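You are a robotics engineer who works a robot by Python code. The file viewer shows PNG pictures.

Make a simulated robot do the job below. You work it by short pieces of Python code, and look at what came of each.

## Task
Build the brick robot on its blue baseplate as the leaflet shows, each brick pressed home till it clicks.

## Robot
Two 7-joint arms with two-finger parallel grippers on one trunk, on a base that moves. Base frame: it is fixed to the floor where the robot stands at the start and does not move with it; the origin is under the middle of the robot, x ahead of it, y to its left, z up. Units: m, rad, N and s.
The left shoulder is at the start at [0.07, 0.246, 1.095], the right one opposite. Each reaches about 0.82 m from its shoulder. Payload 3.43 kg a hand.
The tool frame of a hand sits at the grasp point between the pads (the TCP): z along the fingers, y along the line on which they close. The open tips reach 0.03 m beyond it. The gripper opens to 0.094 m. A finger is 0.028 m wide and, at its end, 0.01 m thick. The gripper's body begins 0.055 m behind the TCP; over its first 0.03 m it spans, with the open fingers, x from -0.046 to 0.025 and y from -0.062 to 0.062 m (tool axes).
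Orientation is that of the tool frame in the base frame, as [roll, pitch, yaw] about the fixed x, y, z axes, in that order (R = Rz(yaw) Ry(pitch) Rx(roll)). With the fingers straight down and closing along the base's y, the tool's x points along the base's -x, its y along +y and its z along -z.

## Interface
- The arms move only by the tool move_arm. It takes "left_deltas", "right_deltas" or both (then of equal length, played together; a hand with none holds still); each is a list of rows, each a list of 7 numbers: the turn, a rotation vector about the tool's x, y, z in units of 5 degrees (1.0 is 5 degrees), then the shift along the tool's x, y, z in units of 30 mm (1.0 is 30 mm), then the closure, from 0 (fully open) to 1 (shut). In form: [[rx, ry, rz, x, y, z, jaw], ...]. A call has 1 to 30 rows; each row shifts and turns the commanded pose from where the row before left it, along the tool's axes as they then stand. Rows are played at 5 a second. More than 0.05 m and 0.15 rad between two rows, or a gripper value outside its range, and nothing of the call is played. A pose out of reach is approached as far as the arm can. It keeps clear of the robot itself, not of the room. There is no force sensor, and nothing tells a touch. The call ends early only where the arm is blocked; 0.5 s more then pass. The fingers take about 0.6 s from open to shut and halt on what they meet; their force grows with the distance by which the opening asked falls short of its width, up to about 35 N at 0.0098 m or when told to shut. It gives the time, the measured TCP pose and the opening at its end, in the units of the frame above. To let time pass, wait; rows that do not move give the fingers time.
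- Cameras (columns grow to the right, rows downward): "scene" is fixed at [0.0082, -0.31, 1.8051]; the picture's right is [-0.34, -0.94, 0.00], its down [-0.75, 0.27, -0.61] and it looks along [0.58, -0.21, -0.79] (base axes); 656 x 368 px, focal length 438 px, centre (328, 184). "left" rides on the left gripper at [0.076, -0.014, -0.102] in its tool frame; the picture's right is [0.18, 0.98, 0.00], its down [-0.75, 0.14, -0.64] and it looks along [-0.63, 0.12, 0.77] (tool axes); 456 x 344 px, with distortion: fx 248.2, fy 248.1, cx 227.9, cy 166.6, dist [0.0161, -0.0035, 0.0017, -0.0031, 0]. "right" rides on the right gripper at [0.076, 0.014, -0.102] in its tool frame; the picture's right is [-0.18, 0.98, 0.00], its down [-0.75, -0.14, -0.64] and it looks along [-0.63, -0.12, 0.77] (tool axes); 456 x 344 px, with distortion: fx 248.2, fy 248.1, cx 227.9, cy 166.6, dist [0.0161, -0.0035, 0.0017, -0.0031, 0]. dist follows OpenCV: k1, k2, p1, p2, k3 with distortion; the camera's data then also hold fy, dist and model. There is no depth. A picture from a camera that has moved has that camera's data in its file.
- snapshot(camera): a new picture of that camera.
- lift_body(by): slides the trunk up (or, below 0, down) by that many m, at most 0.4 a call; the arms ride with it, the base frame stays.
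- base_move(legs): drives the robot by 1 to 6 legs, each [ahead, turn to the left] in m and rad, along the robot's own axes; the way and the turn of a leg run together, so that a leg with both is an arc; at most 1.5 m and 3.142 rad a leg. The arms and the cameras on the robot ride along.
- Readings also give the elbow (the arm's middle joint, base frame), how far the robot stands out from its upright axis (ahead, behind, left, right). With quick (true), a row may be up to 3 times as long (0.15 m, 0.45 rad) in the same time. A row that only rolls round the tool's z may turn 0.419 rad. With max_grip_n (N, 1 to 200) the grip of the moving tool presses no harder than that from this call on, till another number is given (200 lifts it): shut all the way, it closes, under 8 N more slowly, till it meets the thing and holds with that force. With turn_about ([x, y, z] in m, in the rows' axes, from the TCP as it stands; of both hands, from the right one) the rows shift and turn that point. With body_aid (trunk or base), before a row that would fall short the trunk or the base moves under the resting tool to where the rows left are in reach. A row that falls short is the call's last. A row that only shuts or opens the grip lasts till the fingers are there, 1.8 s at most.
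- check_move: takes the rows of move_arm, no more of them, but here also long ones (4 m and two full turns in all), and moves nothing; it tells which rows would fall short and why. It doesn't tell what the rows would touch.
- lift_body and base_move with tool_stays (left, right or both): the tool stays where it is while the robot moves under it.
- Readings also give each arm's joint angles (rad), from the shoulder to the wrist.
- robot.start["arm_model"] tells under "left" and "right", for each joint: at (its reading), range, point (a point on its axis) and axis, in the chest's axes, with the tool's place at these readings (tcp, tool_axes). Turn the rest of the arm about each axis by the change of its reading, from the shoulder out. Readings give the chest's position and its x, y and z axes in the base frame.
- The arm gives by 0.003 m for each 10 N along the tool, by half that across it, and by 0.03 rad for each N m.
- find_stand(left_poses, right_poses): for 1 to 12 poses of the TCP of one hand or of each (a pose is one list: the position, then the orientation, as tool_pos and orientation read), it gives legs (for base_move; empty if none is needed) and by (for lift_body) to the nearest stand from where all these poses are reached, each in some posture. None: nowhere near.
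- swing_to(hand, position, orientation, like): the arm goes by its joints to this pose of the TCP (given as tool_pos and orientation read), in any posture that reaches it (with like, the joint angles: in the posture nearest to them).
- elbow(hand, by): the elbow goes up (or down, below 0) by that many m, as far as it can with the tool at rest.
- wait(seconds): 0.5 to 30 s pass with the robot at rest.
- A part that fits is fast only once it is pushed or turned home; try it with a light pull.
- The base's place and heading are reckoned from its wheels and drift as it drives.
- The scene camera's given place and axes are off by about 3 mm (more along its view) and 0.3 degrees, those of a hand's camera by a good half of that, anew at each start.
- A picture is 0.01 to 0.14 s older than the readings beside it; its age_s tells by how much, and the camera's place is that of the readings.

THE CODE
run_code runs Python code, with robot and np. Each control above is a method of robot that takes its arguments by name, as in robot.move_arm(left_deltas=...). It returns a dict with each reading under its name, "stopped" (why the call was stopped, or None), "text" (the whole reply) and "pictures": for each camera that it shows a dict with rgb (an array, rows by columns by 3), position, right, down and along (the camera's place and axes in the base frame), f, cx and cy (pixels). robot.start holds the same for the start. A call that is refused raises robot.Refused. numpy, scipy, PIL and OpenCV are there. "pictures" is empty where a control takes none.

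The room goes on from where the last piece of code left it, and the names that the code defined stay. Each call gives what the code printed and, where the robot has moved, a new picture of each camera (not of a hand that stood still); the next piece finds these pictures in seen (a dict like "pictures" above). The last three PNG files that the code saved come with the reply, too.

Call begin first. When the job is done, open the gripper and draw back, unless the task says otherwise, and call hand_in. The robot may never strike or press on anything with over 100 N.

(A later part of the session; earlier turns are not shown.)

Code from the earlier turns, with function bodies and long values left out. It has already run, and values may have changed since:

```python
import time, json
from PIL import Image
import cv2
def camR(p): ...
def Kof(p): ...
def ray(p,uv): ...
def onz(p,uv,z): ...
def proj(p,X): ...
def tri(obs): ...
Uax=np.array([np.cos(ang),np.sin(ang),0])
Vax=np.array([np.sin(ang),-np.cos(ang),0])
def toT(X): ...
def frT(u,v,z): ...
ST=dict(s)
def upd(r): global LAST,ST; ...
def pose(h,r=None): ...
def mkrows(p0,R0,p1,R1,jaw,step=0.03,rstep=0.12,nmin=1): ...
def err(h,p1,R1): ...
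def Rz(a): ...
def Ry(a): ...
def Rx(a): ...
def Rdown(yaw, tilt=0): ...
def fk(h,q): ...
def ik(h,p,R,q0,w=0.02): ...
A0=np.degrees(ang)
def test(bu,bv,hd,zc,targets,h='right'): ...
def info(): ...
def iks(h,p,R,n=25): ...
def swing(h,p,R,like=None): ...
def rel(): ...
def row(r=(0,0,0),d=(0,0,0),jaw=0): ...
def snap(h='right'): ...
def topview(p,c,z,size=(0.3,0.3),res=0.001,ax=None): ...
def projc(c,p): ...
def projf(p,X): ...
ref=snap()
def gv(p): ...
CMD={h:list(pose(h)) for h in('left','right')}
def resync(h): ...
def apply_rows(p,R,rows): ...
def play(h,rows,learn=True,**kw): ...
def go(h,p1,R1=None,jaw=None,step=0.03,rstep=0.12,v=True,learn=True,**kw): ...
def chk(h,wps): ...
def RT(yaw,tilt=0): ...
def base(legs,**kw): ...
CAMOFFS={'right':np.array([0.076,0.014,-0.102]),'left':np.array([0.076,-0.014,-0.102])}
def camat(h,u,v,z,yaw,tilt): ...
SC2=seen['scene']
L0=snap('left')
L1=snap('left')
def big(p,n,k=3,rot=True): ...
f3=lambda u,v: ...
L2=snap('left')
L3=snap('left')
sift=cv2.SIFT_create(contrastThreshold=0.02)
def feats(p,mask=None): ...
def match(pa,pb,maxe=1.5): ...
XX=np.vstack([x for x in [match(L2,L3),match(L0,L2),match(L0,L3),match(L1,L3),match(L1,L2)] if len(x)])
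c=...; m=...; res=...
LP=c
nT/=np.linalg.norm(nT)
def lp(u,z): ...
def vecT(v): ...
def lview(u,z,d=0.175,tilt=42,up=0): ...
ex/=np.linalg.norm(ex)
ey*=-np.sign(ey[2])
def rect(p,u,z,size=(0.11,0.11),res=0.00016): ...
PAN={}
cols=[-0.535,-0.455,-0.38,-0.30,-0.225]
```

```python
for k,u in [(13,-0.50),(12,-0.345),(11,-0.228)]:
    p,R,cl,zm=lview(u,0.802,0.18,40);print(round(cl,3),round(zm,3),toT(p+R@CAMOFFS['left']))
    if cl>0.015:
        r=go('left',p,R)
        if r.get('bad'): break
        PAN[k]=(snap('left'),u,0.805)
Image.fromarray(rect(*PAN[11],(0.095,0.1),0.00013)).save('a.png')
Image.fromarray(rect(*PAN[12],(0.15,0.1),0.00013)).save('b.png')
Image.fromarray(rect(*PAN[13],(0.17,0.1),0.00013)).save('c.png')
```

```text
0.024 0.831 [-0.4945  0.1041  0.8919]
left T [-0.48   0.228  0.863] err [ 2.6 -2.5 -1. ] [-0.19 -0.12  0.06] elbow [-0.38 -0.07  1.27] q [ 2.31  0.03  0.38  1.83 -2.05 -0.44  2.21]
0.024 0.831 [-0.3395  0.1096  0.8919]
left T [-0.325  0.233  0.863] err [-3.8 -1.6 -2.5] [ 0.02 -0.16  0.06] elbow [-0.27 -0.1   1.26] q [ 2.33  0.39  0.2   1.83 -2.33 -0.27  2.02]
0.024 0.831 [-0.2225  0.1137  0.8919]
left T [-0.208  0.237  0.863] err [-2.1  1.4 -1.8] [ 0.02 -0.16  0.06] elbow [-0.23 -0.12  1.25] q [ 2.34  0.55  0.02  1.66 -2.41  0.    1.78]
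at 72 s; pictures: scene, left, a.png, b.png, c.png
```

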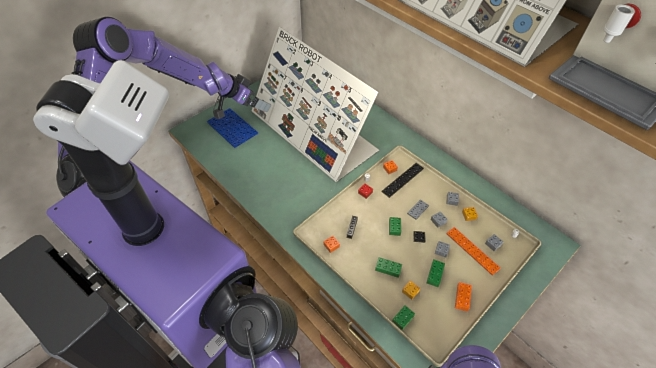

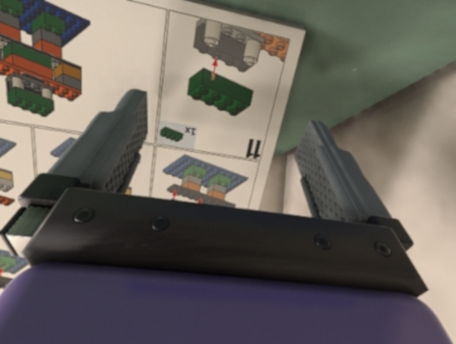

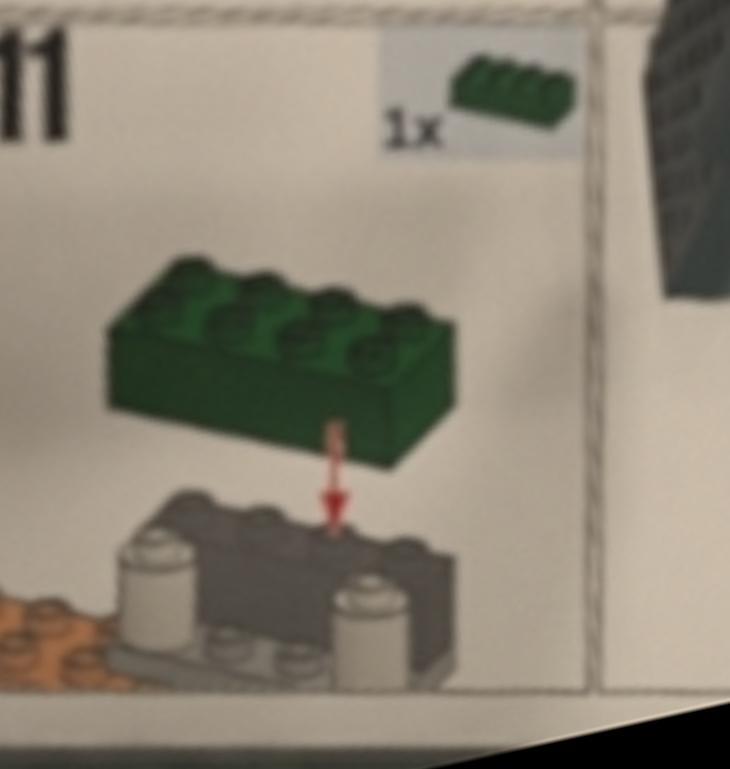

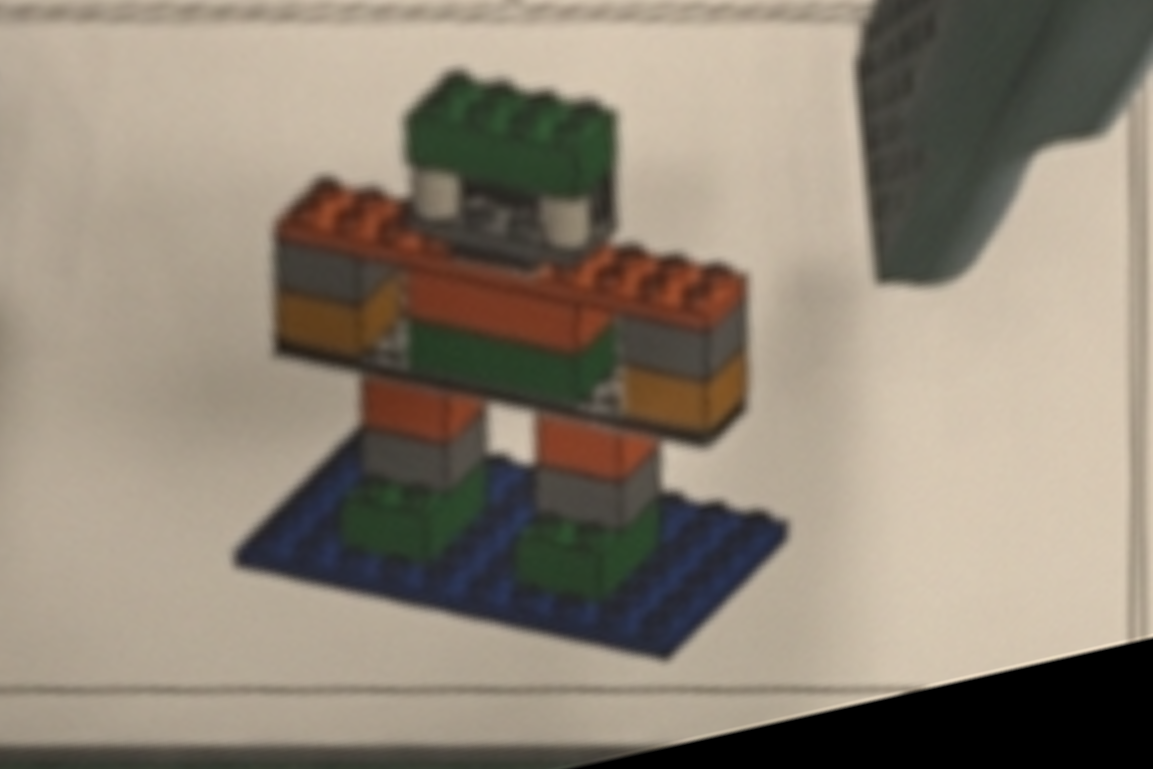

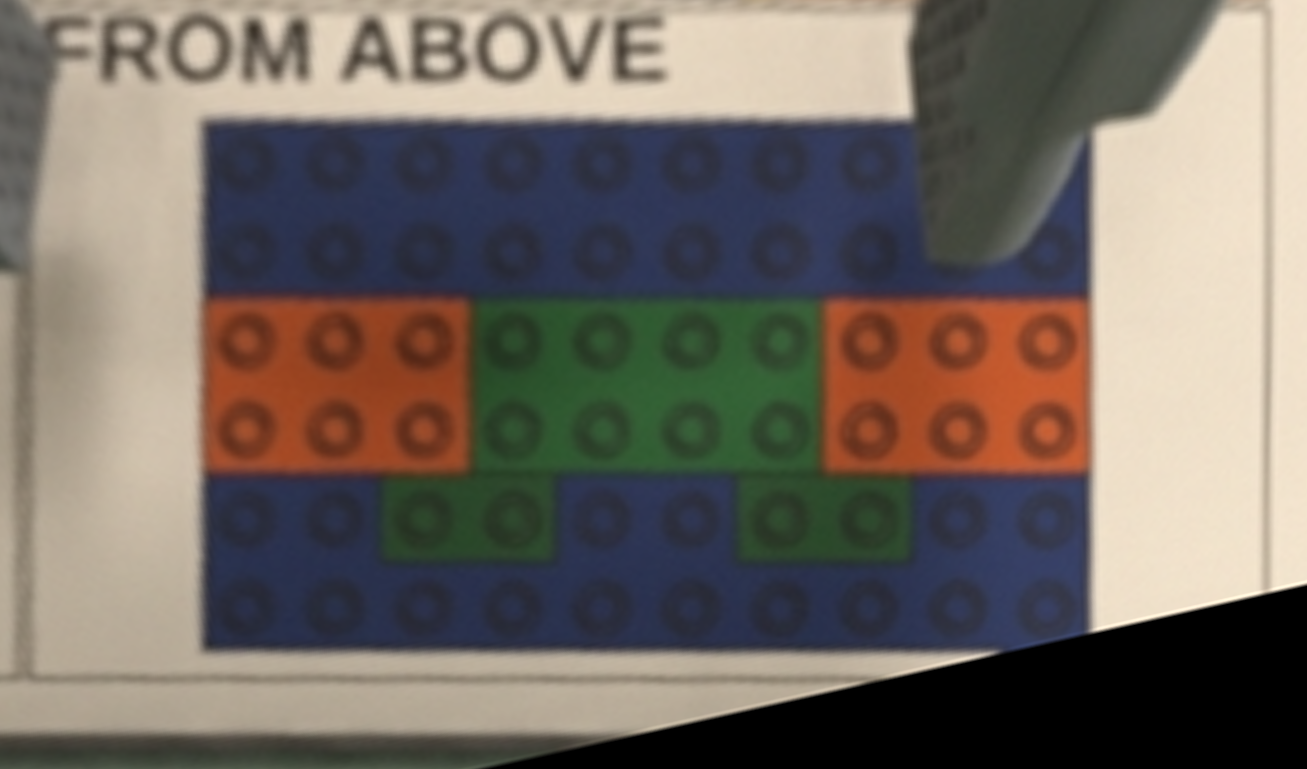

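```python
def rob(x,y,z):
    bx,by,bh=ST['robot x, y, heading'];return np.array([bx,by,0])+Rz(np.degrees(bh))@np.array([x,y,z])
def hd(): return np.degrees(ST['robot x, y, heading'][2])
go('left',frT(-0.25,0.15,0.95),RT(-90,35))
go('left',frT(-0.40,0.10,1.0),RT(-90,0))
chk('left',[(rob(0.38,0.05,1.0),Rdown(hd()))])
go('left',rob(0.38,0.05,1.0),Rdown(hd()))
print(LAST['text'])
```

```text
left T [-0.25  0.15  0.95] err [-0.9 -0.4 -0.2] [-0.08 -0.12 -0.02] elbow [-0.31 -0.19  1.35] q [ 2.78  0.24 -0.22  2.06 -2.38  0.17  1.89]
!! ["left hand out of reach, approached as far as the arm can: row 5 (row 5: the arm would meet the robot's body; short by 0.013 m and 0.052 rad)"]
left T [-0.4  0.1  1. ] err [ 36.2   4.3 -13.3] [-7.99 -3.88  0.28] elbow [-0.48 -0.18  1.35] q [ 2.83 -0.33 -0.15  1.98 -2.85  0.93  2.41]
3 left hand would fall short: row 1, 2, 3 (row 1: the arm would meet the robot's body; short by 0.071 m and 0.07 rad; another posture of the arm reaches the last pose; with body_aid the robot looks for a place from which the rows are in reach)
!! ["left hand out of reach, approached as far as the arm can: row 1 (row 1: the arm would meet the robot's body; short by 0.025 m and 0.017 rad)"]
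left T [-0.562  0.027  1.   ] err [212.6   6.4 -12.7] [-7.78 -4.28 -5.63] elbow [-0.48 -0.18  1.35] q [ 2.83 -0.33 -0.15  1.98 -2.85  0.93  2.41]
t: 75.5
left_tool_pos: [0.9032, -0.4078, 0.9873]
left_orientation: [3.139, 0.155, 2.008]
left_grip_width: 0.0941
left_joint angles: [2.834, -0.333, -0.154, 1.979, -2.848, 0.932, 2.407]
left_elbow: [0.6818, -0.1887, 1.3495]
left hand out of reach, approached as far as the arm can: row 1 (row 1: the arm would meet the robot's body; short by 0.025 m and 0.017 rad)
right_tool_pos: [0.0864, -0.5727, 0.9288]
right_orientation: [3.137, -0.002, 1.972]
right_grip_width: 0.0941
right_joint angles: [1.974, 2.375, 1.461, 2.204, 0.525, 2.405, 2.19]
right_elbow: [0.0, -0.2623, 1.0205]
left joints allow a turn about the tool's z of: [5.411, 0.0]
trunk travel left (down, up): [-0.677, 0.163]
robot x, y, heading: [0.4536, -0.113, -1.035]
stands out: [0.523, 0.272, 0.315, 0.617]
chest position: [0.4538, -0.1116, 1.097]
chest axes: [[0.512, -0.859, 0.0], [0.859, 0.512, 0.0004], [-0.0003, -0.0002, 1.0]]
at 76 s; pictures: scene, left
```

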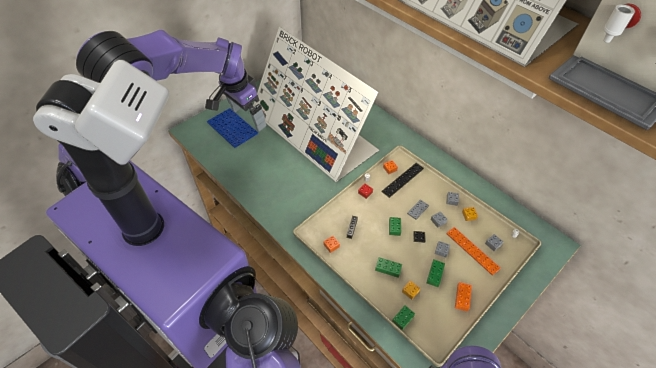

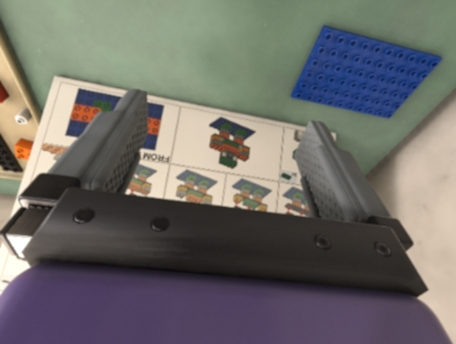

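```python
try:
    r=swing('left',rob(0.40,0.03,1.02),Rdown(hd()),[2.30,0.40,1.17,1.95,1.72,1.52,-2.22]);resync('left');print(r['text'])
except robot.Refused as e: print('refused',e)
```

```text
t: 81.0
left_tool_pos: [0.683, -0.4421, 1.0196]
left_orientation: [3.141, 0.004, 2.108]
left_grip_width: 0.0941
left_joint angles: [2.271, 0.419, 1.206, 1.904, 1.681, 1.609, -2.321]
left_elbow: [0.8918, -0.1877, 1.2678]
right_tool_pos: [0.0867, -0.5727, 0.9289]
right_orientation: [3.137, -0.002, 1.972]
right_grip_width: 0.0941
right_joint angles: [1.974, 2.375, 1.459, 2.204, 0.525, 2.403, 2.19]
right_elbow: [0.0, -0.2623, 1.0205]
trunk travel left (down, up): [-0.677, 0.163]
robot x, y, heading: [0.4536, -0.113, -1.035]
stands out: [0.46, 0.272, 0.406, 0.616]
chest position: [0.454, -0.1115, 1.0972]
chest axes: [[0.512, -0.859, -0.0001], [0.859, 0.512, 0.0001], [-0.0001, -0.0001, 1.0]]
at 81 s; pictures: scene, left
```

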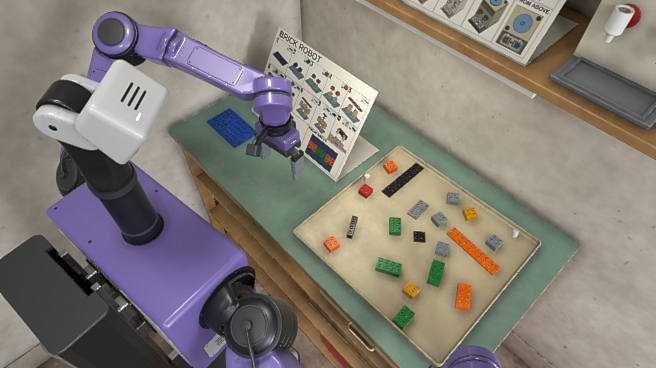

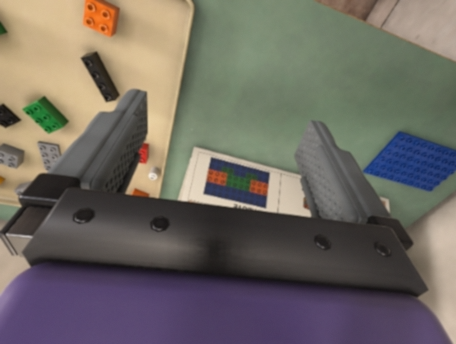

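```python
f2=lambda u,v:((u+.5)/2-.5,(v+.5)/2-.5)
X,e=tri([(L2,f2(361,105)),(L3,f2(750,140))]);print('bp corner',toT(X),e)
X,e=tri([(L2,f2(496,193)),(L3,f2(824,217))]);print('leaflet corner',toT(X),e)
zt=0.765
for uv in [(361,105),(610,160),(696,8)]: print(toT(onz(L2,f2(*uv),zt+0.004)))
L=seen['left']
print('front edge',toT(onz(L,(320,0),zt)),toT(onz(L,(456,62),zt)))
print('wall',toT(onz(L2,f2(820,0),zt)),toT(onz(L2,f2(516,388),zt)))
for n,uv in dict(tFL=(169,131),tBR=(580,246),tFr=(420,368),bp1=(207,121.5),bp2=(229.5,108),bp3=(258,132.5),bp4=(235,148),lfL=(252,111),lfR=(336.5,181.5),tr1=(293.5,232),tr2=(400,146),tr3=(541,244),tr4=(438,367)).items():
    print(n,toT(onz(SC2,uv,zt)))
c=frT(-0.87,0.23,0)
tv=topview(SC2,c,0.785,(0.6,0.56),0.0005,(-Uax,-Vax))
for u in np.arange(-1.15,-0.59,0.05):
    x=int(600-(u+0.87)/0.0005);cv2.line(tv,(x,0),(x,12),(255,255,255),1);cv2.putText(tv,'%.2f'%u,(x-20,26),0,0.45,(255,255,255))
for v in np.arange(0,0.51,0.05):
    y=int(560-(v-0.23)/0.0005);cv2.line(tv,(0,y),(12,y),(255,255,255),1);cv2.putText(tv,'%.2f'%v,(14,y+4),0,0.45,(255,255,255))
Image.fromarray(tv).save('a.png')
```

```text
bp corner [-0.263   0.2012  0.7647] [np.float64(0.1683569414677287), np.float64(0.1678492878793887)]
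leaflet corner [-0.1665  0.2508  0.7639] [np.float64(0.15527698277792734), np.float64(0.15627445202056908)]
[-0.2624  0.1978  0.769 ]
[-0.1035  0.2014  0.769 ]
[-0.1034  0.1084  0.769 ]
front edge [-0.486  -0.0188  0.765 ] [-0.2686 -0.009   0.765 ]
wall [-0.0474  0.095   0.765 ] [-0.0587  0.5714  0.765 ]
tFL [-0.0371 -0.0116  0.765 ]
tBR [-1.1935  0.5471  0.765 ]
tFr [-1.0865 -0.0115  0.765 ]
bp1 [-0.0881  0.1042  0.765 ]
bp2 [-0.0874  0.1984  0.765 ]
bp3 [-0.249   0.1945  0.765 ]
bp4 [-0.2514  0.0983  0.765 ]
lfL [-0.154   0.2447  0.765 ]
lfR [-0.5755  0.2339  0.765 ]
tr1 [-0.6173  0.0231  0.765 ]
tr2 [-0.6164  0.4825  0.765 ]
tr3 [-1.1164  0.4774  0.765 ]
tr4 [-1.1138  0.0194  0.765 ]
at 81 s; pictures: a.png
```

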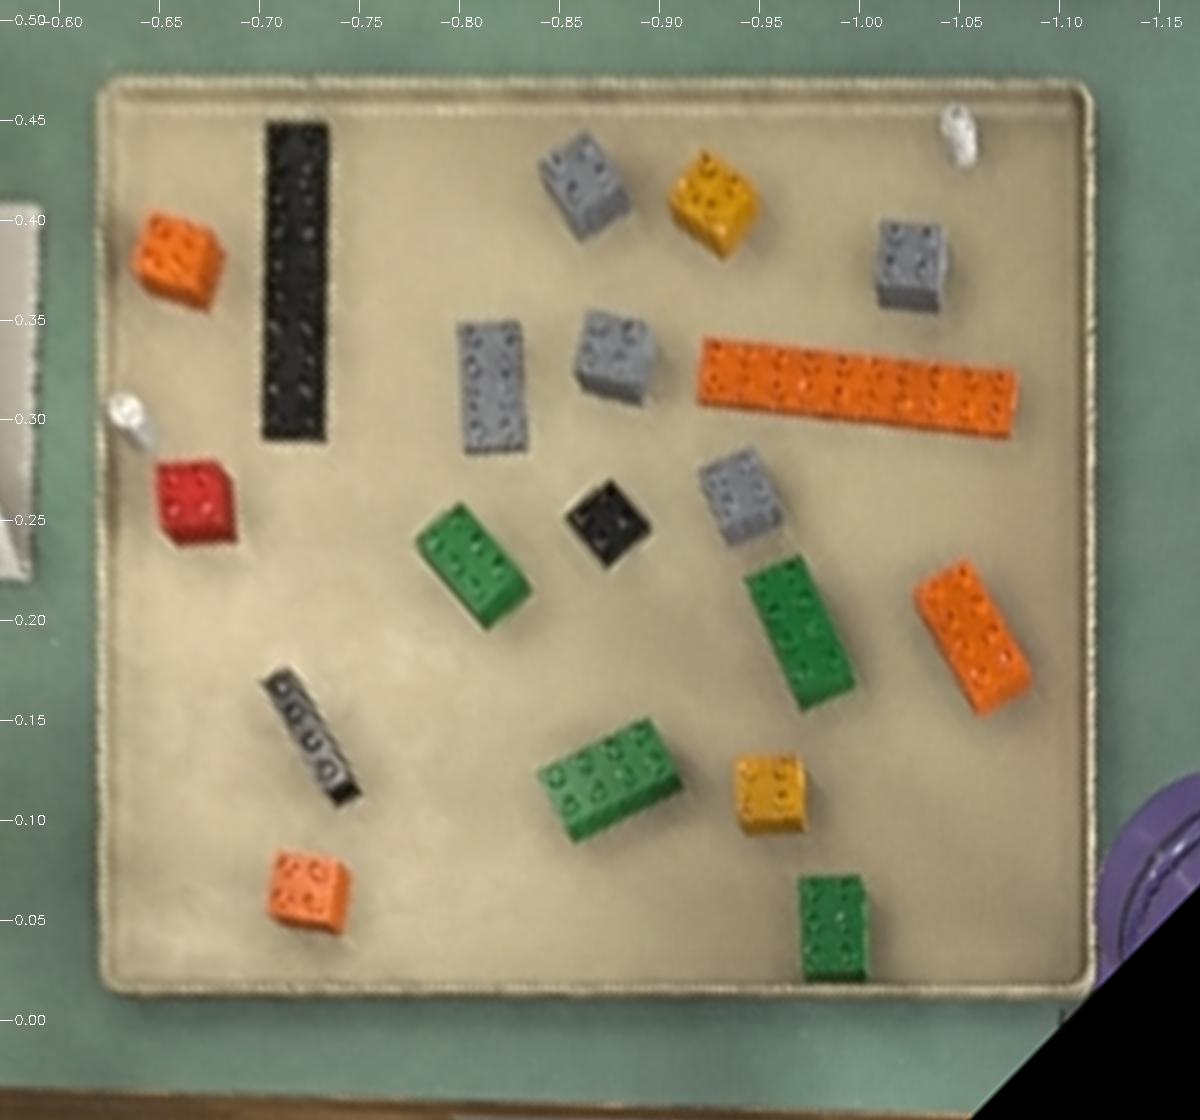

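```python
go('right',rob(0.30,-0.44,0.99),Rdown(hd()))
def hT(): return hd()-A0
def bT(): return toT(np.r_[ST['robot x, y, heading'][:2],0])[:2]
base([[0,np.radians(-8-hT())],[0.03,0]])
chk('right',[(frT(-0.30,0.13,0.95),RT(0)),(frT(-0.20,0.15,0.86),RT(0)),(frT(-0.119,0.15,0.86),RT(0)),(frT(-0.119,0.15,0.80),RT(0))]);
import shutil,os;print(shutil.which('gcc'),os.cpu_count())
```

```text
right T [-1.057 -0.002  0.99 ] err [-1.4  2.3 -2.3] [-0.   -0.11 -0.09] elbow [-1.17 -0.29  1.05] q [2.13 1.97 1.4  2.3  0.6  2.58 2.46]
t 87.5
right_tool_pos [0.8919, -0.447, 0.9886]
right_orientation [-3.137, 0.002, -2.87]
right_grip_width 0.0941
right_joint angles [2.129, 1.969, 1.395, 2.304, 0.597, 2.578, 2.468]
robot x, y, heading [0.4875, -0.1035, 0.27]
stands out [0.461, 0.272, 0.406, 0.588]
chest position [0.4838, -0.1034, 1.097]
T: tcp [-0.3928  0.1408  0.9886] elbow [-0.702   0.1744  1.0459] base [-0.616  -0.3406  0.    ] hd -9.31155124708684
6 every row is in reach
None 2
at 87 s; pictures: scene, right, left
```

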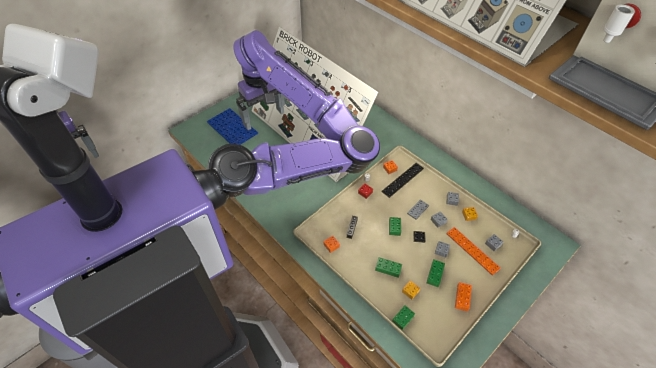

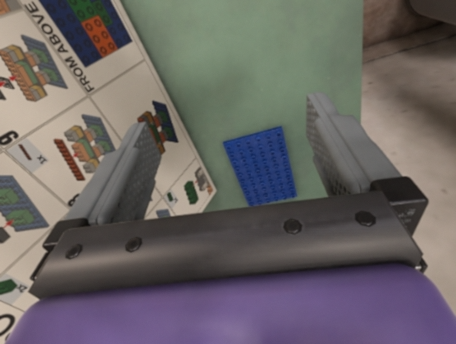

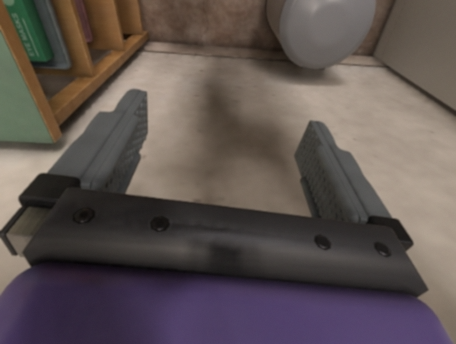

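```python
R_=seen['right']
print([toT(onz(R_,uv,0.768)).round(4) for uv in [(222.5,142),(283,125.5),(298,197)]])
go('right',frT(-0.25,0.15,0.93),RT(0));V0=snap()
go('right',frT(-0.20,0.15,0.85),RT(0));V1=snap()
def crop(p,n,box=(90,0,370,230),k=5):
    Image.fromarray(p['rgb']).crop(box).resize(((box[2]-box[0])*k,(box[3]-box[1])*k),Image.BICUBIC).save(n)
crop(V1,'a.png');print(ST['stands out'])
```

```text
[array([-0.2604,  0.1959,  0.768 ]), array([-0.2578,  0.1002,  0.768 ]), array([-0.094 ,  0.1054,  0.768 ])]
right T [-0.25  0.15  0.93] err [-0.3  0.3 -1.4] [0.16 0.14 0.  ] elbow [-0.58  0.2   1.12] q [2.23 1.47 0.94 1.9  1.02 1.92 2.77]
right T [-0.2   0.15  0.85] err [ 0.9 -1.8  0.7] [0.01 0.07 0.06] elbow [-0.52  0.19  1.13] q [2.   1.25 0.9  1.69 1.22 1.55 2.9 ]
[0.539, 0.272, 0.406, 0.583]
at 91 s; pictures: scene, right, a.png
```

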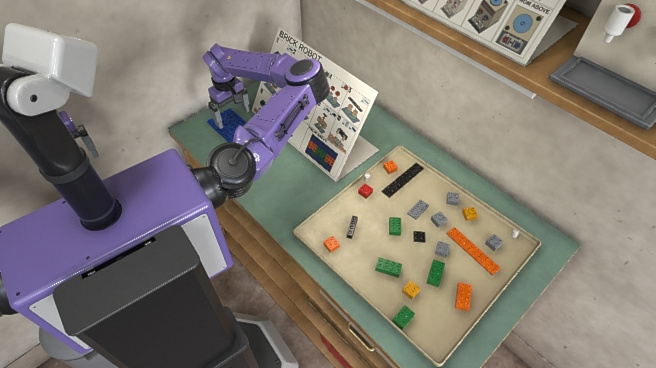

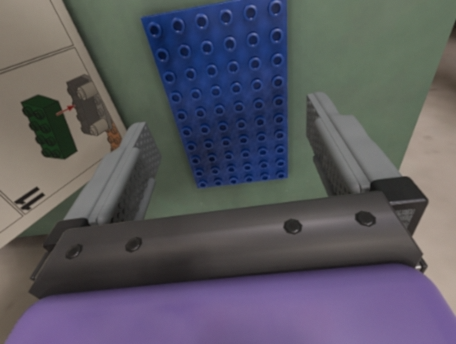

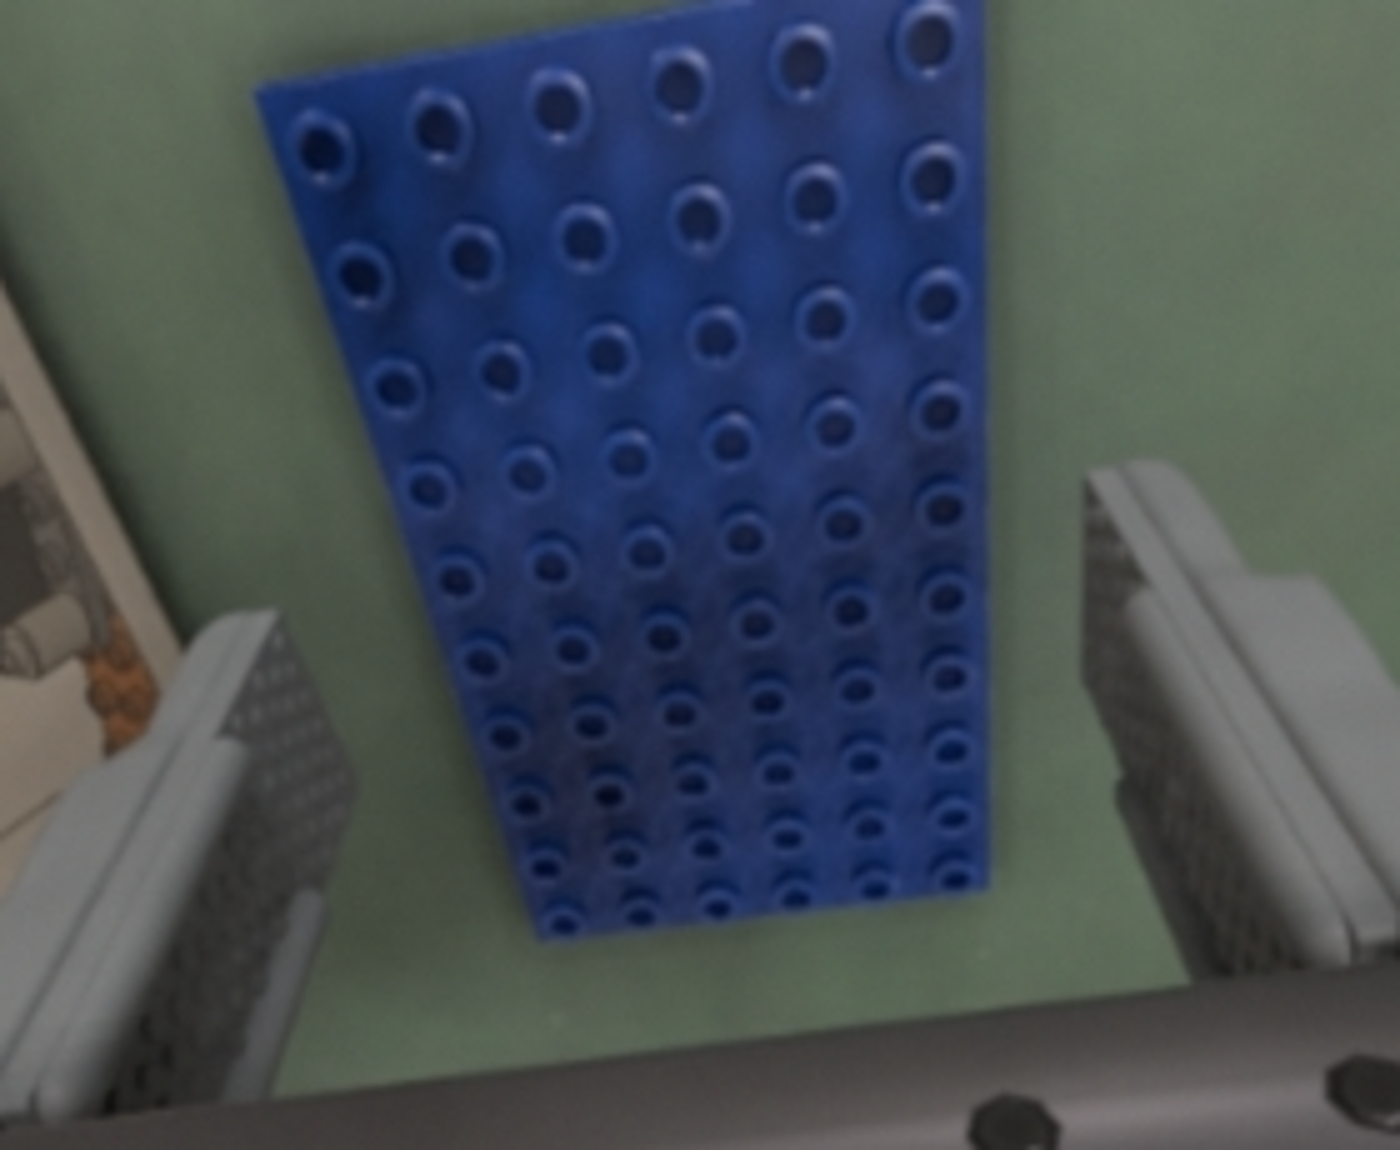

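```python
src=r'''
import numpy as np, cv2
from scipy.spatial.transform import Rotation as Rot
from PIL import Image
G=dict(sh=4.0,sr=4.7,hr=3.0,gap=0.1,blur=1.0,rr=7.8)
S=4
KC=dict(f=248.2,fy=248.1,cx=227.9,cy=166.6,dist=np.array([0.0161,-0.0035,0.0017,-0.0031,0]))
def pc(c):
    z=np.maximum(c[...,2],5);x=c[...,0]/z;y=c[...,1]/z
    k1,k2,p1,p2,_=KC['dist'];r2=np.minimum(x*x+y*y,2.5);f=1+k1*r2+k2*r2*r2
    return np.stack([KC['f']*(x*f+2*p1*x*y+p2*(r2+2*x*x))+KC['cx'],KC['fy']*(y*f+p1*(r2+2*y*y)+2*p2*x*y)+KC['cy']],-1)
def B(nx,ny,h,x=0.,y=0.,z=0.,rnd=False,name=''): return dict(nx=nx,ny=ny,h=h,x=x,y=y,z=z,rnd=rnd,name=name)
TH=np.linspace(0,2*np.pi,20,endpoint=False);CIR=np.c_[np.cos(TH),np.sin(TH),0*TH]
def studs(b):
    return np.array([[b['x']+(i-(b['nx']-1)/2)*16,b['y']+(j-(b['ny']-1)/2)*16,b['z']+b['h']] for i in range(b['nx']) for j in range(b['ny'])])
def seg(q,n=4):
    q=np.array(q,float);t=np.linspace(0,1,n,endpoint=False)[None,:,None]
    return (q[:,None]*(1-t)+np.roll(q,-1,0)[:,None]*t).reshape(-1,3)
def prims(bricks,cam,l0=1):
    """ordered list of (label, 3d points, hull?) for a camera at cam (object frame)"""
    items={}
    for k,b in enumerate(bricks):
        items.setdefault(round(b['z'],1),[[],[]])[0].append((k,b))
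        for s_ in studs(b):
            if not any(abs(o['z']-s_[2])<1.5 and abs(s_[0]-o['x'])<o['nx']*8 and abs(s_[1]-o['y'])<o['ny']*8 for o in bricks):
                items.setdefault(round(s_[2],1),[[],[]])[1].append((k,s_))
    out=[]
    def stud(k,s_):
        l=l0+8*k;top=s_+[0,0,G['sh']]
        out.append((l+5,np.r_[s_+CIR*G['sr'],top+CIR*G['sr']],True))
        if cam[2]>top[2]:
            out.append((l+6,top+CIR*G['sr'],False));out.append((l+7,top+CIR*G['hr'],False))
    for z in sorted(items,key=lambda z:-abs(z+3-cam[2])):
        bs,ss=items[z]
        ss=sorted(ss,key=lambda a:-np.linalg.norm(a[1]-cam))
        for k,s_ in ss: stud(k,s_)
        for k,b in sorted(bs,key=lambda a:-np.hypot(a[1]['x']-cam[0],a[1]['y']-cam[1])):
            l=l0+8*k;x0,x1=b['x']-b['nx']*8+G['gap'],b['x']+b['nx']*8-G['gap'];y0,y1=b['y']-b['ny']*8+G['gap'],b['y']+b['ny']*8-G['gap'];z0,z1=b['z'],b['z']+b['h']
            if b['rnd']:
                c=np.array([b['x'],b['y'],z0]);t=c+[0,0,b['h']]
                out.append((l+1,np.r_[c+CIR*G['rr'],t+CIR*G['rr']],True))
                if cam[2]>z1: out.append((l,t+CIR*G['rr'],False))
            else:
                if cam[0]>x1: out.append((l+1,seg([(x1,y0,z0),(x1,y1,z0),(x1,y1,z1),(x1,y0,z1)]),False))
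                if cam[0]<x0: out.append((l+2,seg([(x0,y0,z0),(x0,y1,z0),(x0,y1,z1),(x0,y0,z1)]),False))
                if cam[1]>y1: out.append((l+3,seg([(x0,y1,z0),(x1,y1,z0),(x1,y1,z1),(x0,y1,z1)]),False))
                if cam[1]<y0: out.append((l+4,seg([(x0,y0,z0),(x1,y0,z0),(x1,y0,z1),(x0,y0,z1)]),False))
                if cam[2]>z1: out.append((l,seg([(x0,y0,z1),(x1,y0,z1),(x1,y1,z1),(x0,y1,z1)]),False))
                if cam[2]<z0: out.append((l,seg([(x0,y0,z0),(x1,y0,z0),(x1,y1,z0),(x0,y1,z0)]),False))
            for k2,s_ in ss:
                if (cam[0]>x1 and s_[0]>x1) or (cam[0]<x0 and s_[0]<x0) or (cam[1]>y1 and s_[1]>y1) or (cam[1]<y0 and s_[1]<y0): stud(k2,s_)
    return out
def prep(groups):
    l0=1
    for g in groups:
        pr=prims(g['bricks'],-g['R'].T@g['t'],l0);g['l0']=l0;l0+=8*len(g['bricks']);g['l1']=l0
        g['P']=np.vstack([a[1] for a in pr]);idx=np.cumsum([0]+[len(a[1]) for a in pr]);g['pr']=[(a[0],idx[i],idx[i+1],a[2]) for i,a in enumerate(pr)]
    return l0
def render(groups,box,poses=None,S=S):
    L=np.zeros(((box[3]-box[1])*S,(box[2]-box[0])*S),np.uint8)
    for i,g in enumerate(groups):
        R,t=(g['R'],g['t']) if poses is None else poses[i]
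        uv=np.round((((pc(g['P']@R.T+t)-box[:2])+0.5)*S-0.5)*16).astype(np.int32)
        for l,a,b,h in g['pr']:
            q=uv[a:b]
            if h: q=cv2.convexHull(q)
            cv2.fillPoly(L,[q],int(l),8,4)
    return L
def step(g,d):
    A=g['A'];dR=Rot.from_rotvec(A@np.radians(d[3:])).as_matrix();c=g['R']@g['ref']+g['t']
    return dR@g['R'],dR@(g['t']-c)+c+A@d[:3]
def grp(bricks,R,t,sig,ref=None,A=None):
    return dict(bricks=bricks,R=np.array(R,float),t=np.array(t,float),sig=np.array(sig,float),ref=np.zeros(3) if ref is None else np.array(ref,float),A=np.array(R,float) if A is None else A,d=np.zeros(6))
def fit(rgb,groups,mask,sched=((2.0,3),(1.0,3),(0,4)),hp=3.0,v=False,box=None,kn=4.0,pad=5):
    prep(groups)
    if box is None:
        uv=np.vstack([pc(g['P']@g['R'].T+g['t']) for g in groups]);lo=np.floor(uv.min(0)-16).astype(int);hi=np.ceil(uv.max(0)+16).astype(int)
        box=np.array([max(lo[0],0),max(lo[1],0),min(hi[0],456),min(hi[1],240)])
    box=np.array(box);I=rgb[box[1]:box[3],box[0]:box[2]].astype(np.float32);M=mask[box[1]:box[3],box[0]:box[2]].astype(np.float32);H,W=M.shape
    I=np.sqrt(I+8)*16
    gb=lambda a,s_:cv2.GaussianBlur(a,(0,0),s_,borderType=cv2.BORDER_REPLICATE)
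    down=lambda a:gb(cv2.resize(a,(W,H),interpolation=cv2.INTER_AREA),G['blur'])
    for ex,n in sched:
        s2=hp+1.5*ex;M2=gb(M,s2)+1e-3;M1=gb(M,ex)+1e-3 if ex else None
        def F(a):
            m=M if a.ndim==2 else M[...,None];e=(lambda x:x) if a.ndim==2 else (lambda x:x[...,None])
            return (gb(a*m,ex)/e(M1) if ex else a)-gb(a*m,s2)/e(M2)
        FI=F(I)
        for it in range(n):
            nl=prep(groups);L=render(groups,box)
            cnt=np.bincount(L.ravel(),minlength=nl);ls=[l for l in range(1,nl) if cnt[l]>8]
            sel=(cv2.dilate(cv2.resize((L>0).astype(np.uint8),(W,H),interpolation=cv2.INTER_NEAREST),np.ones((2*int(pad+ex)+1,)*2,np.uint8))>0)&(M>0)
            X=np.stack([F(down((L==l).astype(np.float32)))[sel] for l in ls],1);Y=FI[sel];w=np.ones(len(Y),np.float32)
            for _ in range(2):
                Xw=X*w[:,None];C=np.linalg.solve(Xw.T@X+0.02*np.eye(len(ls)),Xw.T@Y);r=Y-X@C;rn=np.linalg.norm(r,axis=1);sc=max(np.median(rn),1.0)*2.5;w=1/(1+(rn/sc)**2)
            lut=np.zeros((256,3),np.float32);lut[ls]=C;lut=lut.reshape(256,1,3)
            def img(poses):
                l=render(groups,box,poses);return down(cv2.LUT(cv2.merge([l,l,l]),lut))
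            J=[];ids=[]
            for gi,g in enumerate(groups):
                for k in range(6):
                    if g['sig'][k]>0:
                        h=(0.3 if k<3 else g.get('hrot',0.5))*(1+ex*.5);im=[]
                        for sg in (1,-1):
                            d=np.zeros(6);d[k]=sg*h;ps=[(a['R'],a['t']) for a in groups];ps[gi]=step(g,d);im.append(img(ps))
                        J.append((F(im[0]-im[1])[sel]/(2*h)).ravel());ids.append((gi,k))
            rms=np.sqrt((w*rn**2).sum()/w.sum()/3);ev=1-(w*rn**2).sum()/(w*(Y**2).sum(1)).sum()
            if not J: break
            J=np.array(J,float).T;w3=np.repeat(w,3)/(kn*rms*(1+ex))**2
            Hs=J.T@(J*w3[:,None]);pw=np.array([1/groups[a]['sig'][k]**2 for a,k in ids]);d0=np.array([groups[a]['d'][k] for a,k in ids])
            cov=np.linalg.inv(Hs+np.diag(pw));dx=cov@(J.T@(w3*r.ravel())-pw*d0)*1.15
            for gi,g in enumerate(groups):
                d=np.zeros(6);g['sd']=np.zeros(6)
                for j,(a,k) in enumerate(ids):
                    if a==gi: d[k]=dx[j];g['sd'][k]=np.sqrt(cov[j,j])
                g['R'],g['t']=step(g,d);g['d']+=d
            if v: print(ex,round(rms,2),round(ev,3),dx.round(2))
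            if np.abs(dx).max()<(0.03+0.1*ex): break
    return dict(rms=float(rms),ev=float(ev),box=box,cost=float(np.log1p((rn/8)**2).sum()-np.log1p((np.linalg.norm(Y,axis=1)/8)**2).sum()))
def overlay(rgb,groups,box,k=5,mask=None,gain=1.0,side=True):
    box=np.array(box);prep(groups);L=render(groups,box,S=k)
    im=cv2.resize(rgb[box[1]:box[3],box[0]:box[2]],None,fx=k,fy=k,interpolation=cv2.INTER_CUBIC)
    im=np.clip(255*(im/255.*gain)**0.8,0,255).astype(np.uint8);raw=im.copy()
    e=np.zeros(L.shape,bool);e[:-1]|=L[:-1]!=L[1:];e[:,:-1]|=L[:,:-1]!=L[:,1:]
    if mask is not None:
        m=cv2.resize(mask[box[1]:box[3],box[0]:box[2]].astype(np.uint8),None,fx=k,fy=k,interpolation=cv2.INTER_NEAREST)>0;e&=m
        im[~m]=(im[~m]*[1,0.8,0.8]).astype(np.uint8)
    Lm=cv2.dilate(L,np.ones((2,2),np.uint8),anchor=(0,0))
    for g,c in zip(groups,[(255,255,0),(255,0,255),(0,255,255)]*9):
        q=e&(Lm>=g['l0'])&(Lm<g['l1']);im[q]=(0.35*im[q]+0.65*np.array(c)).astype(np.uint8)
    return np.hstack([raw,im]) if side else im
'''
open('bv.py','w').write(src)
exec(src)
# nominal hand-eye (tool<-camera), mm
def nomX(p):
    pt,Rt=p['tcp'];return Rt.T@camR(p)
HE={'right':[Rot.from_matrix([nomX(V0),nomX(V1),nomX(ref)]).mean().as_matrix(),CAMOFFS['right']*1000],'left':[Rot.from_matrix([nomX(x) for x in (L0,L1,L2,L3)]).mean().as_matrix(),CAMOFFS['left']*1000]}
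print(HE)
def gmask(w,h='right',dil=2):
    Rc,tc=HE[h];m=np.ones((344,456),np.uint8);w=w*1000
    for sg in(1,-1):
        for (x,y0,y1,z0,z1) in [(14.5,0,10.5,10,30.5),(15,0,14,-20,22),(16,0,22,-58,8)]:
            P_=np.array([[a*x,sg*(w/2+b),c] for a in(1,-1) for b in(y0,y1) for c in(z0,z1)])
            cv2.fillConvexPoly(m,cv2.convexHull(np.round(pc((P_-tc)@Rc)).astype(np.int32)),0)
    poly=[(0,235),(60,226),(385,190),(456,185),(456,344),(0,344)] if h=='right' else [(0,180),(66,186),(392,224),(456,230),(456,344),(0,344)]
    cv2.fillPoly(m,[np.array(poly,np.int32)],0)
    return cv2.erode(m,np.ones((2*dil+1,)*2,np.uint8))>0
def campose(tcp,h='right'):
    p,R=tcp;return R@HE[h][0],p*1000+R@HE[h][1]
def w2c(tcp,Rw,pw,h='right'):
    Rc,tc=campose(tcp,h);return Rc.T@Rw,Rc.T@(np.array(pw)*1000-tc)
def c2w(tcp,R,t,h='right'):
    Rc,tc=campose(tcp,h);return Rc@R,(Rc@t+tc)/1000
# assembly frame: origin centre of plate top, x along +U (toward the wall), y toward the bench front, z up
PLATE=B(10,6,3.2,0,0,-3.2,name='base')
Rw=Rz(A0-1.0);pw=frT(-0.179,0.151,0.766)
g=grp([PLATE],*w2c(V1['tcp'],Rw,pw),[10,10,10,2,2,4]);g['hrot']=0.25
m=gmask(0.094);t0=time.time()
o=fit(V1['rgb'],[g],m,sched=((3,4),(1.5,3),(0,5)),v=True);print(time.time()-t0,o,g['d'],g['sd'])
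Rw,pw=c2w(V1['tcp'],g['R'],g['t']);print(toT(pw),Rot.from_matrix(Rz(-A0)@Rw).as_rotvec(degrees=True))
Image.fromarray(overlay(V1['rgb'],[g],(60,0,400,240),4,m,1.3,False)).save('a.png')
```

```text
{'right': [array([[-0.1846, -0.7535, -0.631 ],
       [ 0.9828, -0.1417, -0.1184],
       [-0.0002, -0.642 ,  0.7667]]), array([  76.,   14., -102.])], 'left': [array([[ 0.1847, -0.7532, -0.6314],
       [ 0.9828,  0.1417,  0.1185],
       [ 0.0002, -0.6424,  0.7664]]), array([  76.,  -14., -102.])]}
3 3.0 0.414 [ 0.73 -2.52  0.12 -0.68  0.15 -0.71]
3 2.14 0.729 [ 0.81 -1.15 -1.44 -0.05 -0.62 -0.05]
3 1.84 0.804 [ 0.49 -0.07 -0.33  0.63 -0.07  0.12]
3 1.77 0.82 [ 0.45 -0.13  0.07  0.35  0.62 -0.06]
1.5 2.52 0.772 [ 0.29  0.17 -0.29 -0.17 -0.01  0.06]
1.5 2.45 0.789 [ 0.1   0.01 -0.06 -0.16 -0.02 -0.01]
0 3.04 0.788 [ 0.06  0.05 -0.02 -0.07 -0.08  0.03]
0 3.04 0.789 [ 0.04  0.01 -0.05 -0.03 -0.04  0.01]
0 3.03 0.791 [ 0.02 -0.   -0.04 -0.03 -0.04 -0.  ]
0 3.02 0.791 [ 0.02 -0.   -0.03 -0.03 -0.02 -0.  ]
0 3.02 0.791 [ 0.02 -0.   -0.03 -0.01 -0.04 -0.  ]
1.1069657802581787 {'rms': 3.0249703195963593, 'ev': 0.791243361482093, 'box': array([125,   0, 309, 204]), 'cost': -10762.144703485166} [ 3.0267 -3.6369 -2.0915 -0.2446 -0.1694 -0.6167] [0.0174 0.0126 0.0338 0.0376 0.0276 0.0132]
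[-0.176   0.1547  0.7639] [-0.2437 -0.1646 -1.625 ]
at 91 s; pictures: a.png
```

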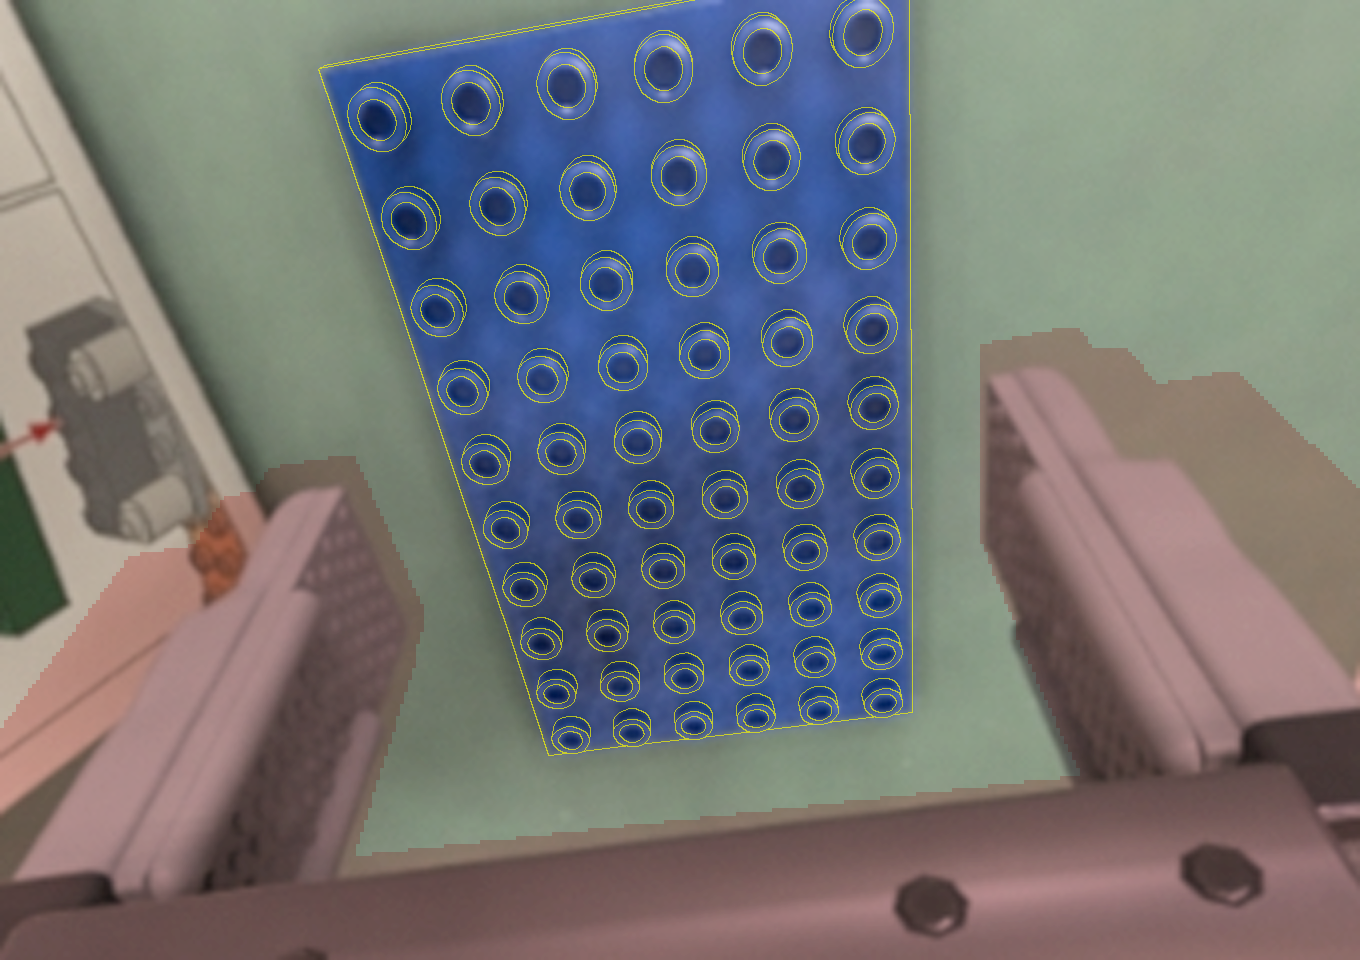

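```python
src=src.replace('''            J=[];ids=[]
            for gi,g in enumerate(groups):
                for k in range(6):
                    if g['sig'][k]>0:
                        h=(0.3 if k<3 else g.get('hrot',0.5))*(1+ex*.5);im=[]
                        for sg in (1,-1):
                            d=np.zeros(6);d[k]=sg*h;ps=[(a['R'],a['t']) for a in groups];ps[gi]=step(g,d);im.append(img(ps))
                        J.append((F(im[0]-im[1])[sel]/(2*h)).ravel());ids.append((gi,k))
''','''            J=[];ids=[]
            for gi,g in enumerate(groups):
                ks=[k for k in range(6) if g['sig'][k]>0]
                if not ks: continue
                Q=g['P'][::5];u0=pc(Q@g['R'].T+g['t']);ins=(u0[:,0]>box[0])&(u0[:,0]<box[2])&(u0[:,1]>box[1])&(u0[:,1]<box[3])
                if ins.sum()>10: Q=Q[ins];u0=u0[ins]
                Jp=[]
                for k in ks:
                    d=np.zeros(6);d[k]=0.1;R_,t_=step(g,d);Jp.append((pc(Q@R_.T+t_)-u0).ravel()*10)
                Jp=np.array(Jp);e_,V_=np.linalg.eigh(Jp@Jp.T/len(Q));D=V_*np.minimum((0.45+0.25*ex)/np.sqrt(e_),3.0);Jg=[]
                for c in range(len(ks)):
                    im=[]
                    for sg in (1,-1):
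                        d=np.zeros(6);d[ks]=sg*D[:,c];ps=[(a['R'],a['t']) for a in groups];ps[gi]=step(g,d);im.append(img(ps))
                    Jg.append((F(im[0]-im[1])[sel]/2).ravel())
                J+=list(np.linalg.solve(D.T,np.array(Jg,float)));ids+=[(gi,k) for k in ks]
''')
open('bv.py','w').write(src);exec(src)
def look(pw_,R_):
    r=go('right',pw_,R_);upd(robot.wait(seconds=0.5));p=snap();p['cmd']=(CMD['right'][0].copy(),CMD['right'][1].copy());return p
CAL=[]
for (u,v,z,yaw,tilt,roll) in [(-0.20,0.15,0.82,0,0,0),(-0.17,0.15,0.81,0,0,0),(-0.19,0.15,0.88,0,0,0),(-0.22,0.15,0.83,0,20,0),(-0.23,0.15,0.84,5,35,0),(-0.19,0.15,0.84,25,0,0),(-0.19,0.15,0.83,50,0,0),(-0.19,0.15,0.85,30,10,-12),(-0.19,0.15,0.84,15,10,12),(-0.20,0.15,0.83,0,0,0)]:
    CAL.append(look(frT(u,v,z),RT(yaw,tilt)@Rx(roll)))
    if LAST.get('bad'): break
ims=[c['rgb'][:230] for c in CAL]
Image.fromarray(np.vstack([np.hstack(ims[i:i+3]) for i in (0,3,6)])).save('a.png')
```

```text
right T [-0.2   0.15  0.82] err [ 2.2 -1.  -0.3] [0.01 0.07 0.06] elbow [-0.51  0.19  1.12] q [1.92 1.23 0.9  1.66 1.25 1.45 2.95]
right T [-0.17  0.15  0.81] err [-0.   1.9  0. ] [0.01 0.07 0.06] elbow [-0.48  0.18  1.12] q [1.85 1.11 0.92 1.54 1.32 1.4  2.94]
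right T [-0.19  0.15  0.88] err [-0.5  2.6  0.9] [ 0.18 -0.04  0.  ] elbow [-0.52  0.19  1.14] q [2.06 1.22 0.9  1.67 1.23 1.62 2.88]
right T [-0.22  0.15  0.83] err [ 0.4 -0.3  0.4] [-0.03 -0.14  0.09] elbow [-0.48  0.11  1.28] q [ 2.62  0.64 -0.28  1.97  2.47  0.26  2.85]
right T [-0.23  0.15  0.84] err [0.1 1.3 0.4] [0.12 0.13 0.05] elbow [-0.54  0.15  1.26] q [ 2.84  0.86 -0.44  2.09  2.39  0.02  2.75]
right T [-0.19  0.15  0.84] err [-0.2 -1.3  1.6] [-0.18 -0.04 -0.24] elbow [-0.44  0.1   1.26] q [ 2.42  0.61 -0.02  1.65  2.26  0.9   2.36]
right T [-0.19  0.15  0.83] err [-1.4 -0.2 -0.2] [-0.12 -0.24 -0.09] elbow [-0.44  0.11  1.24] q [2.39 0.66 0.03 1.65 2.17 0.9  1.98]
right T [-0.19  0.15  0.85] err [-1.2  1.3  0.5] [-0.16 -0.08 -0.  ] elbow [-0.47  0.15  1.22] q [2.42 0.83 0.07 1.56 2.34 1.08 1.99]
right T [-0.19  0.15  0.84] err [-0.8  1.4  0.3] [ 0.24 -0.21 -0.09] elbow [-0.43  0.06  1.29] q [ 2.5   0.42 -0.19  1.88  2.33  0.39  2.86]
right T [-0.2   0.15  0.83] err [ 0.1 -0.4 -0.2] [0.24 0.11 0.  ] elbow [-0.43  0.09  1.26] q [ 2.41  0.54 -0.09  1.68  2.42  0.81  2.73]
at 110 s; pictures: scene, right, a.png
```

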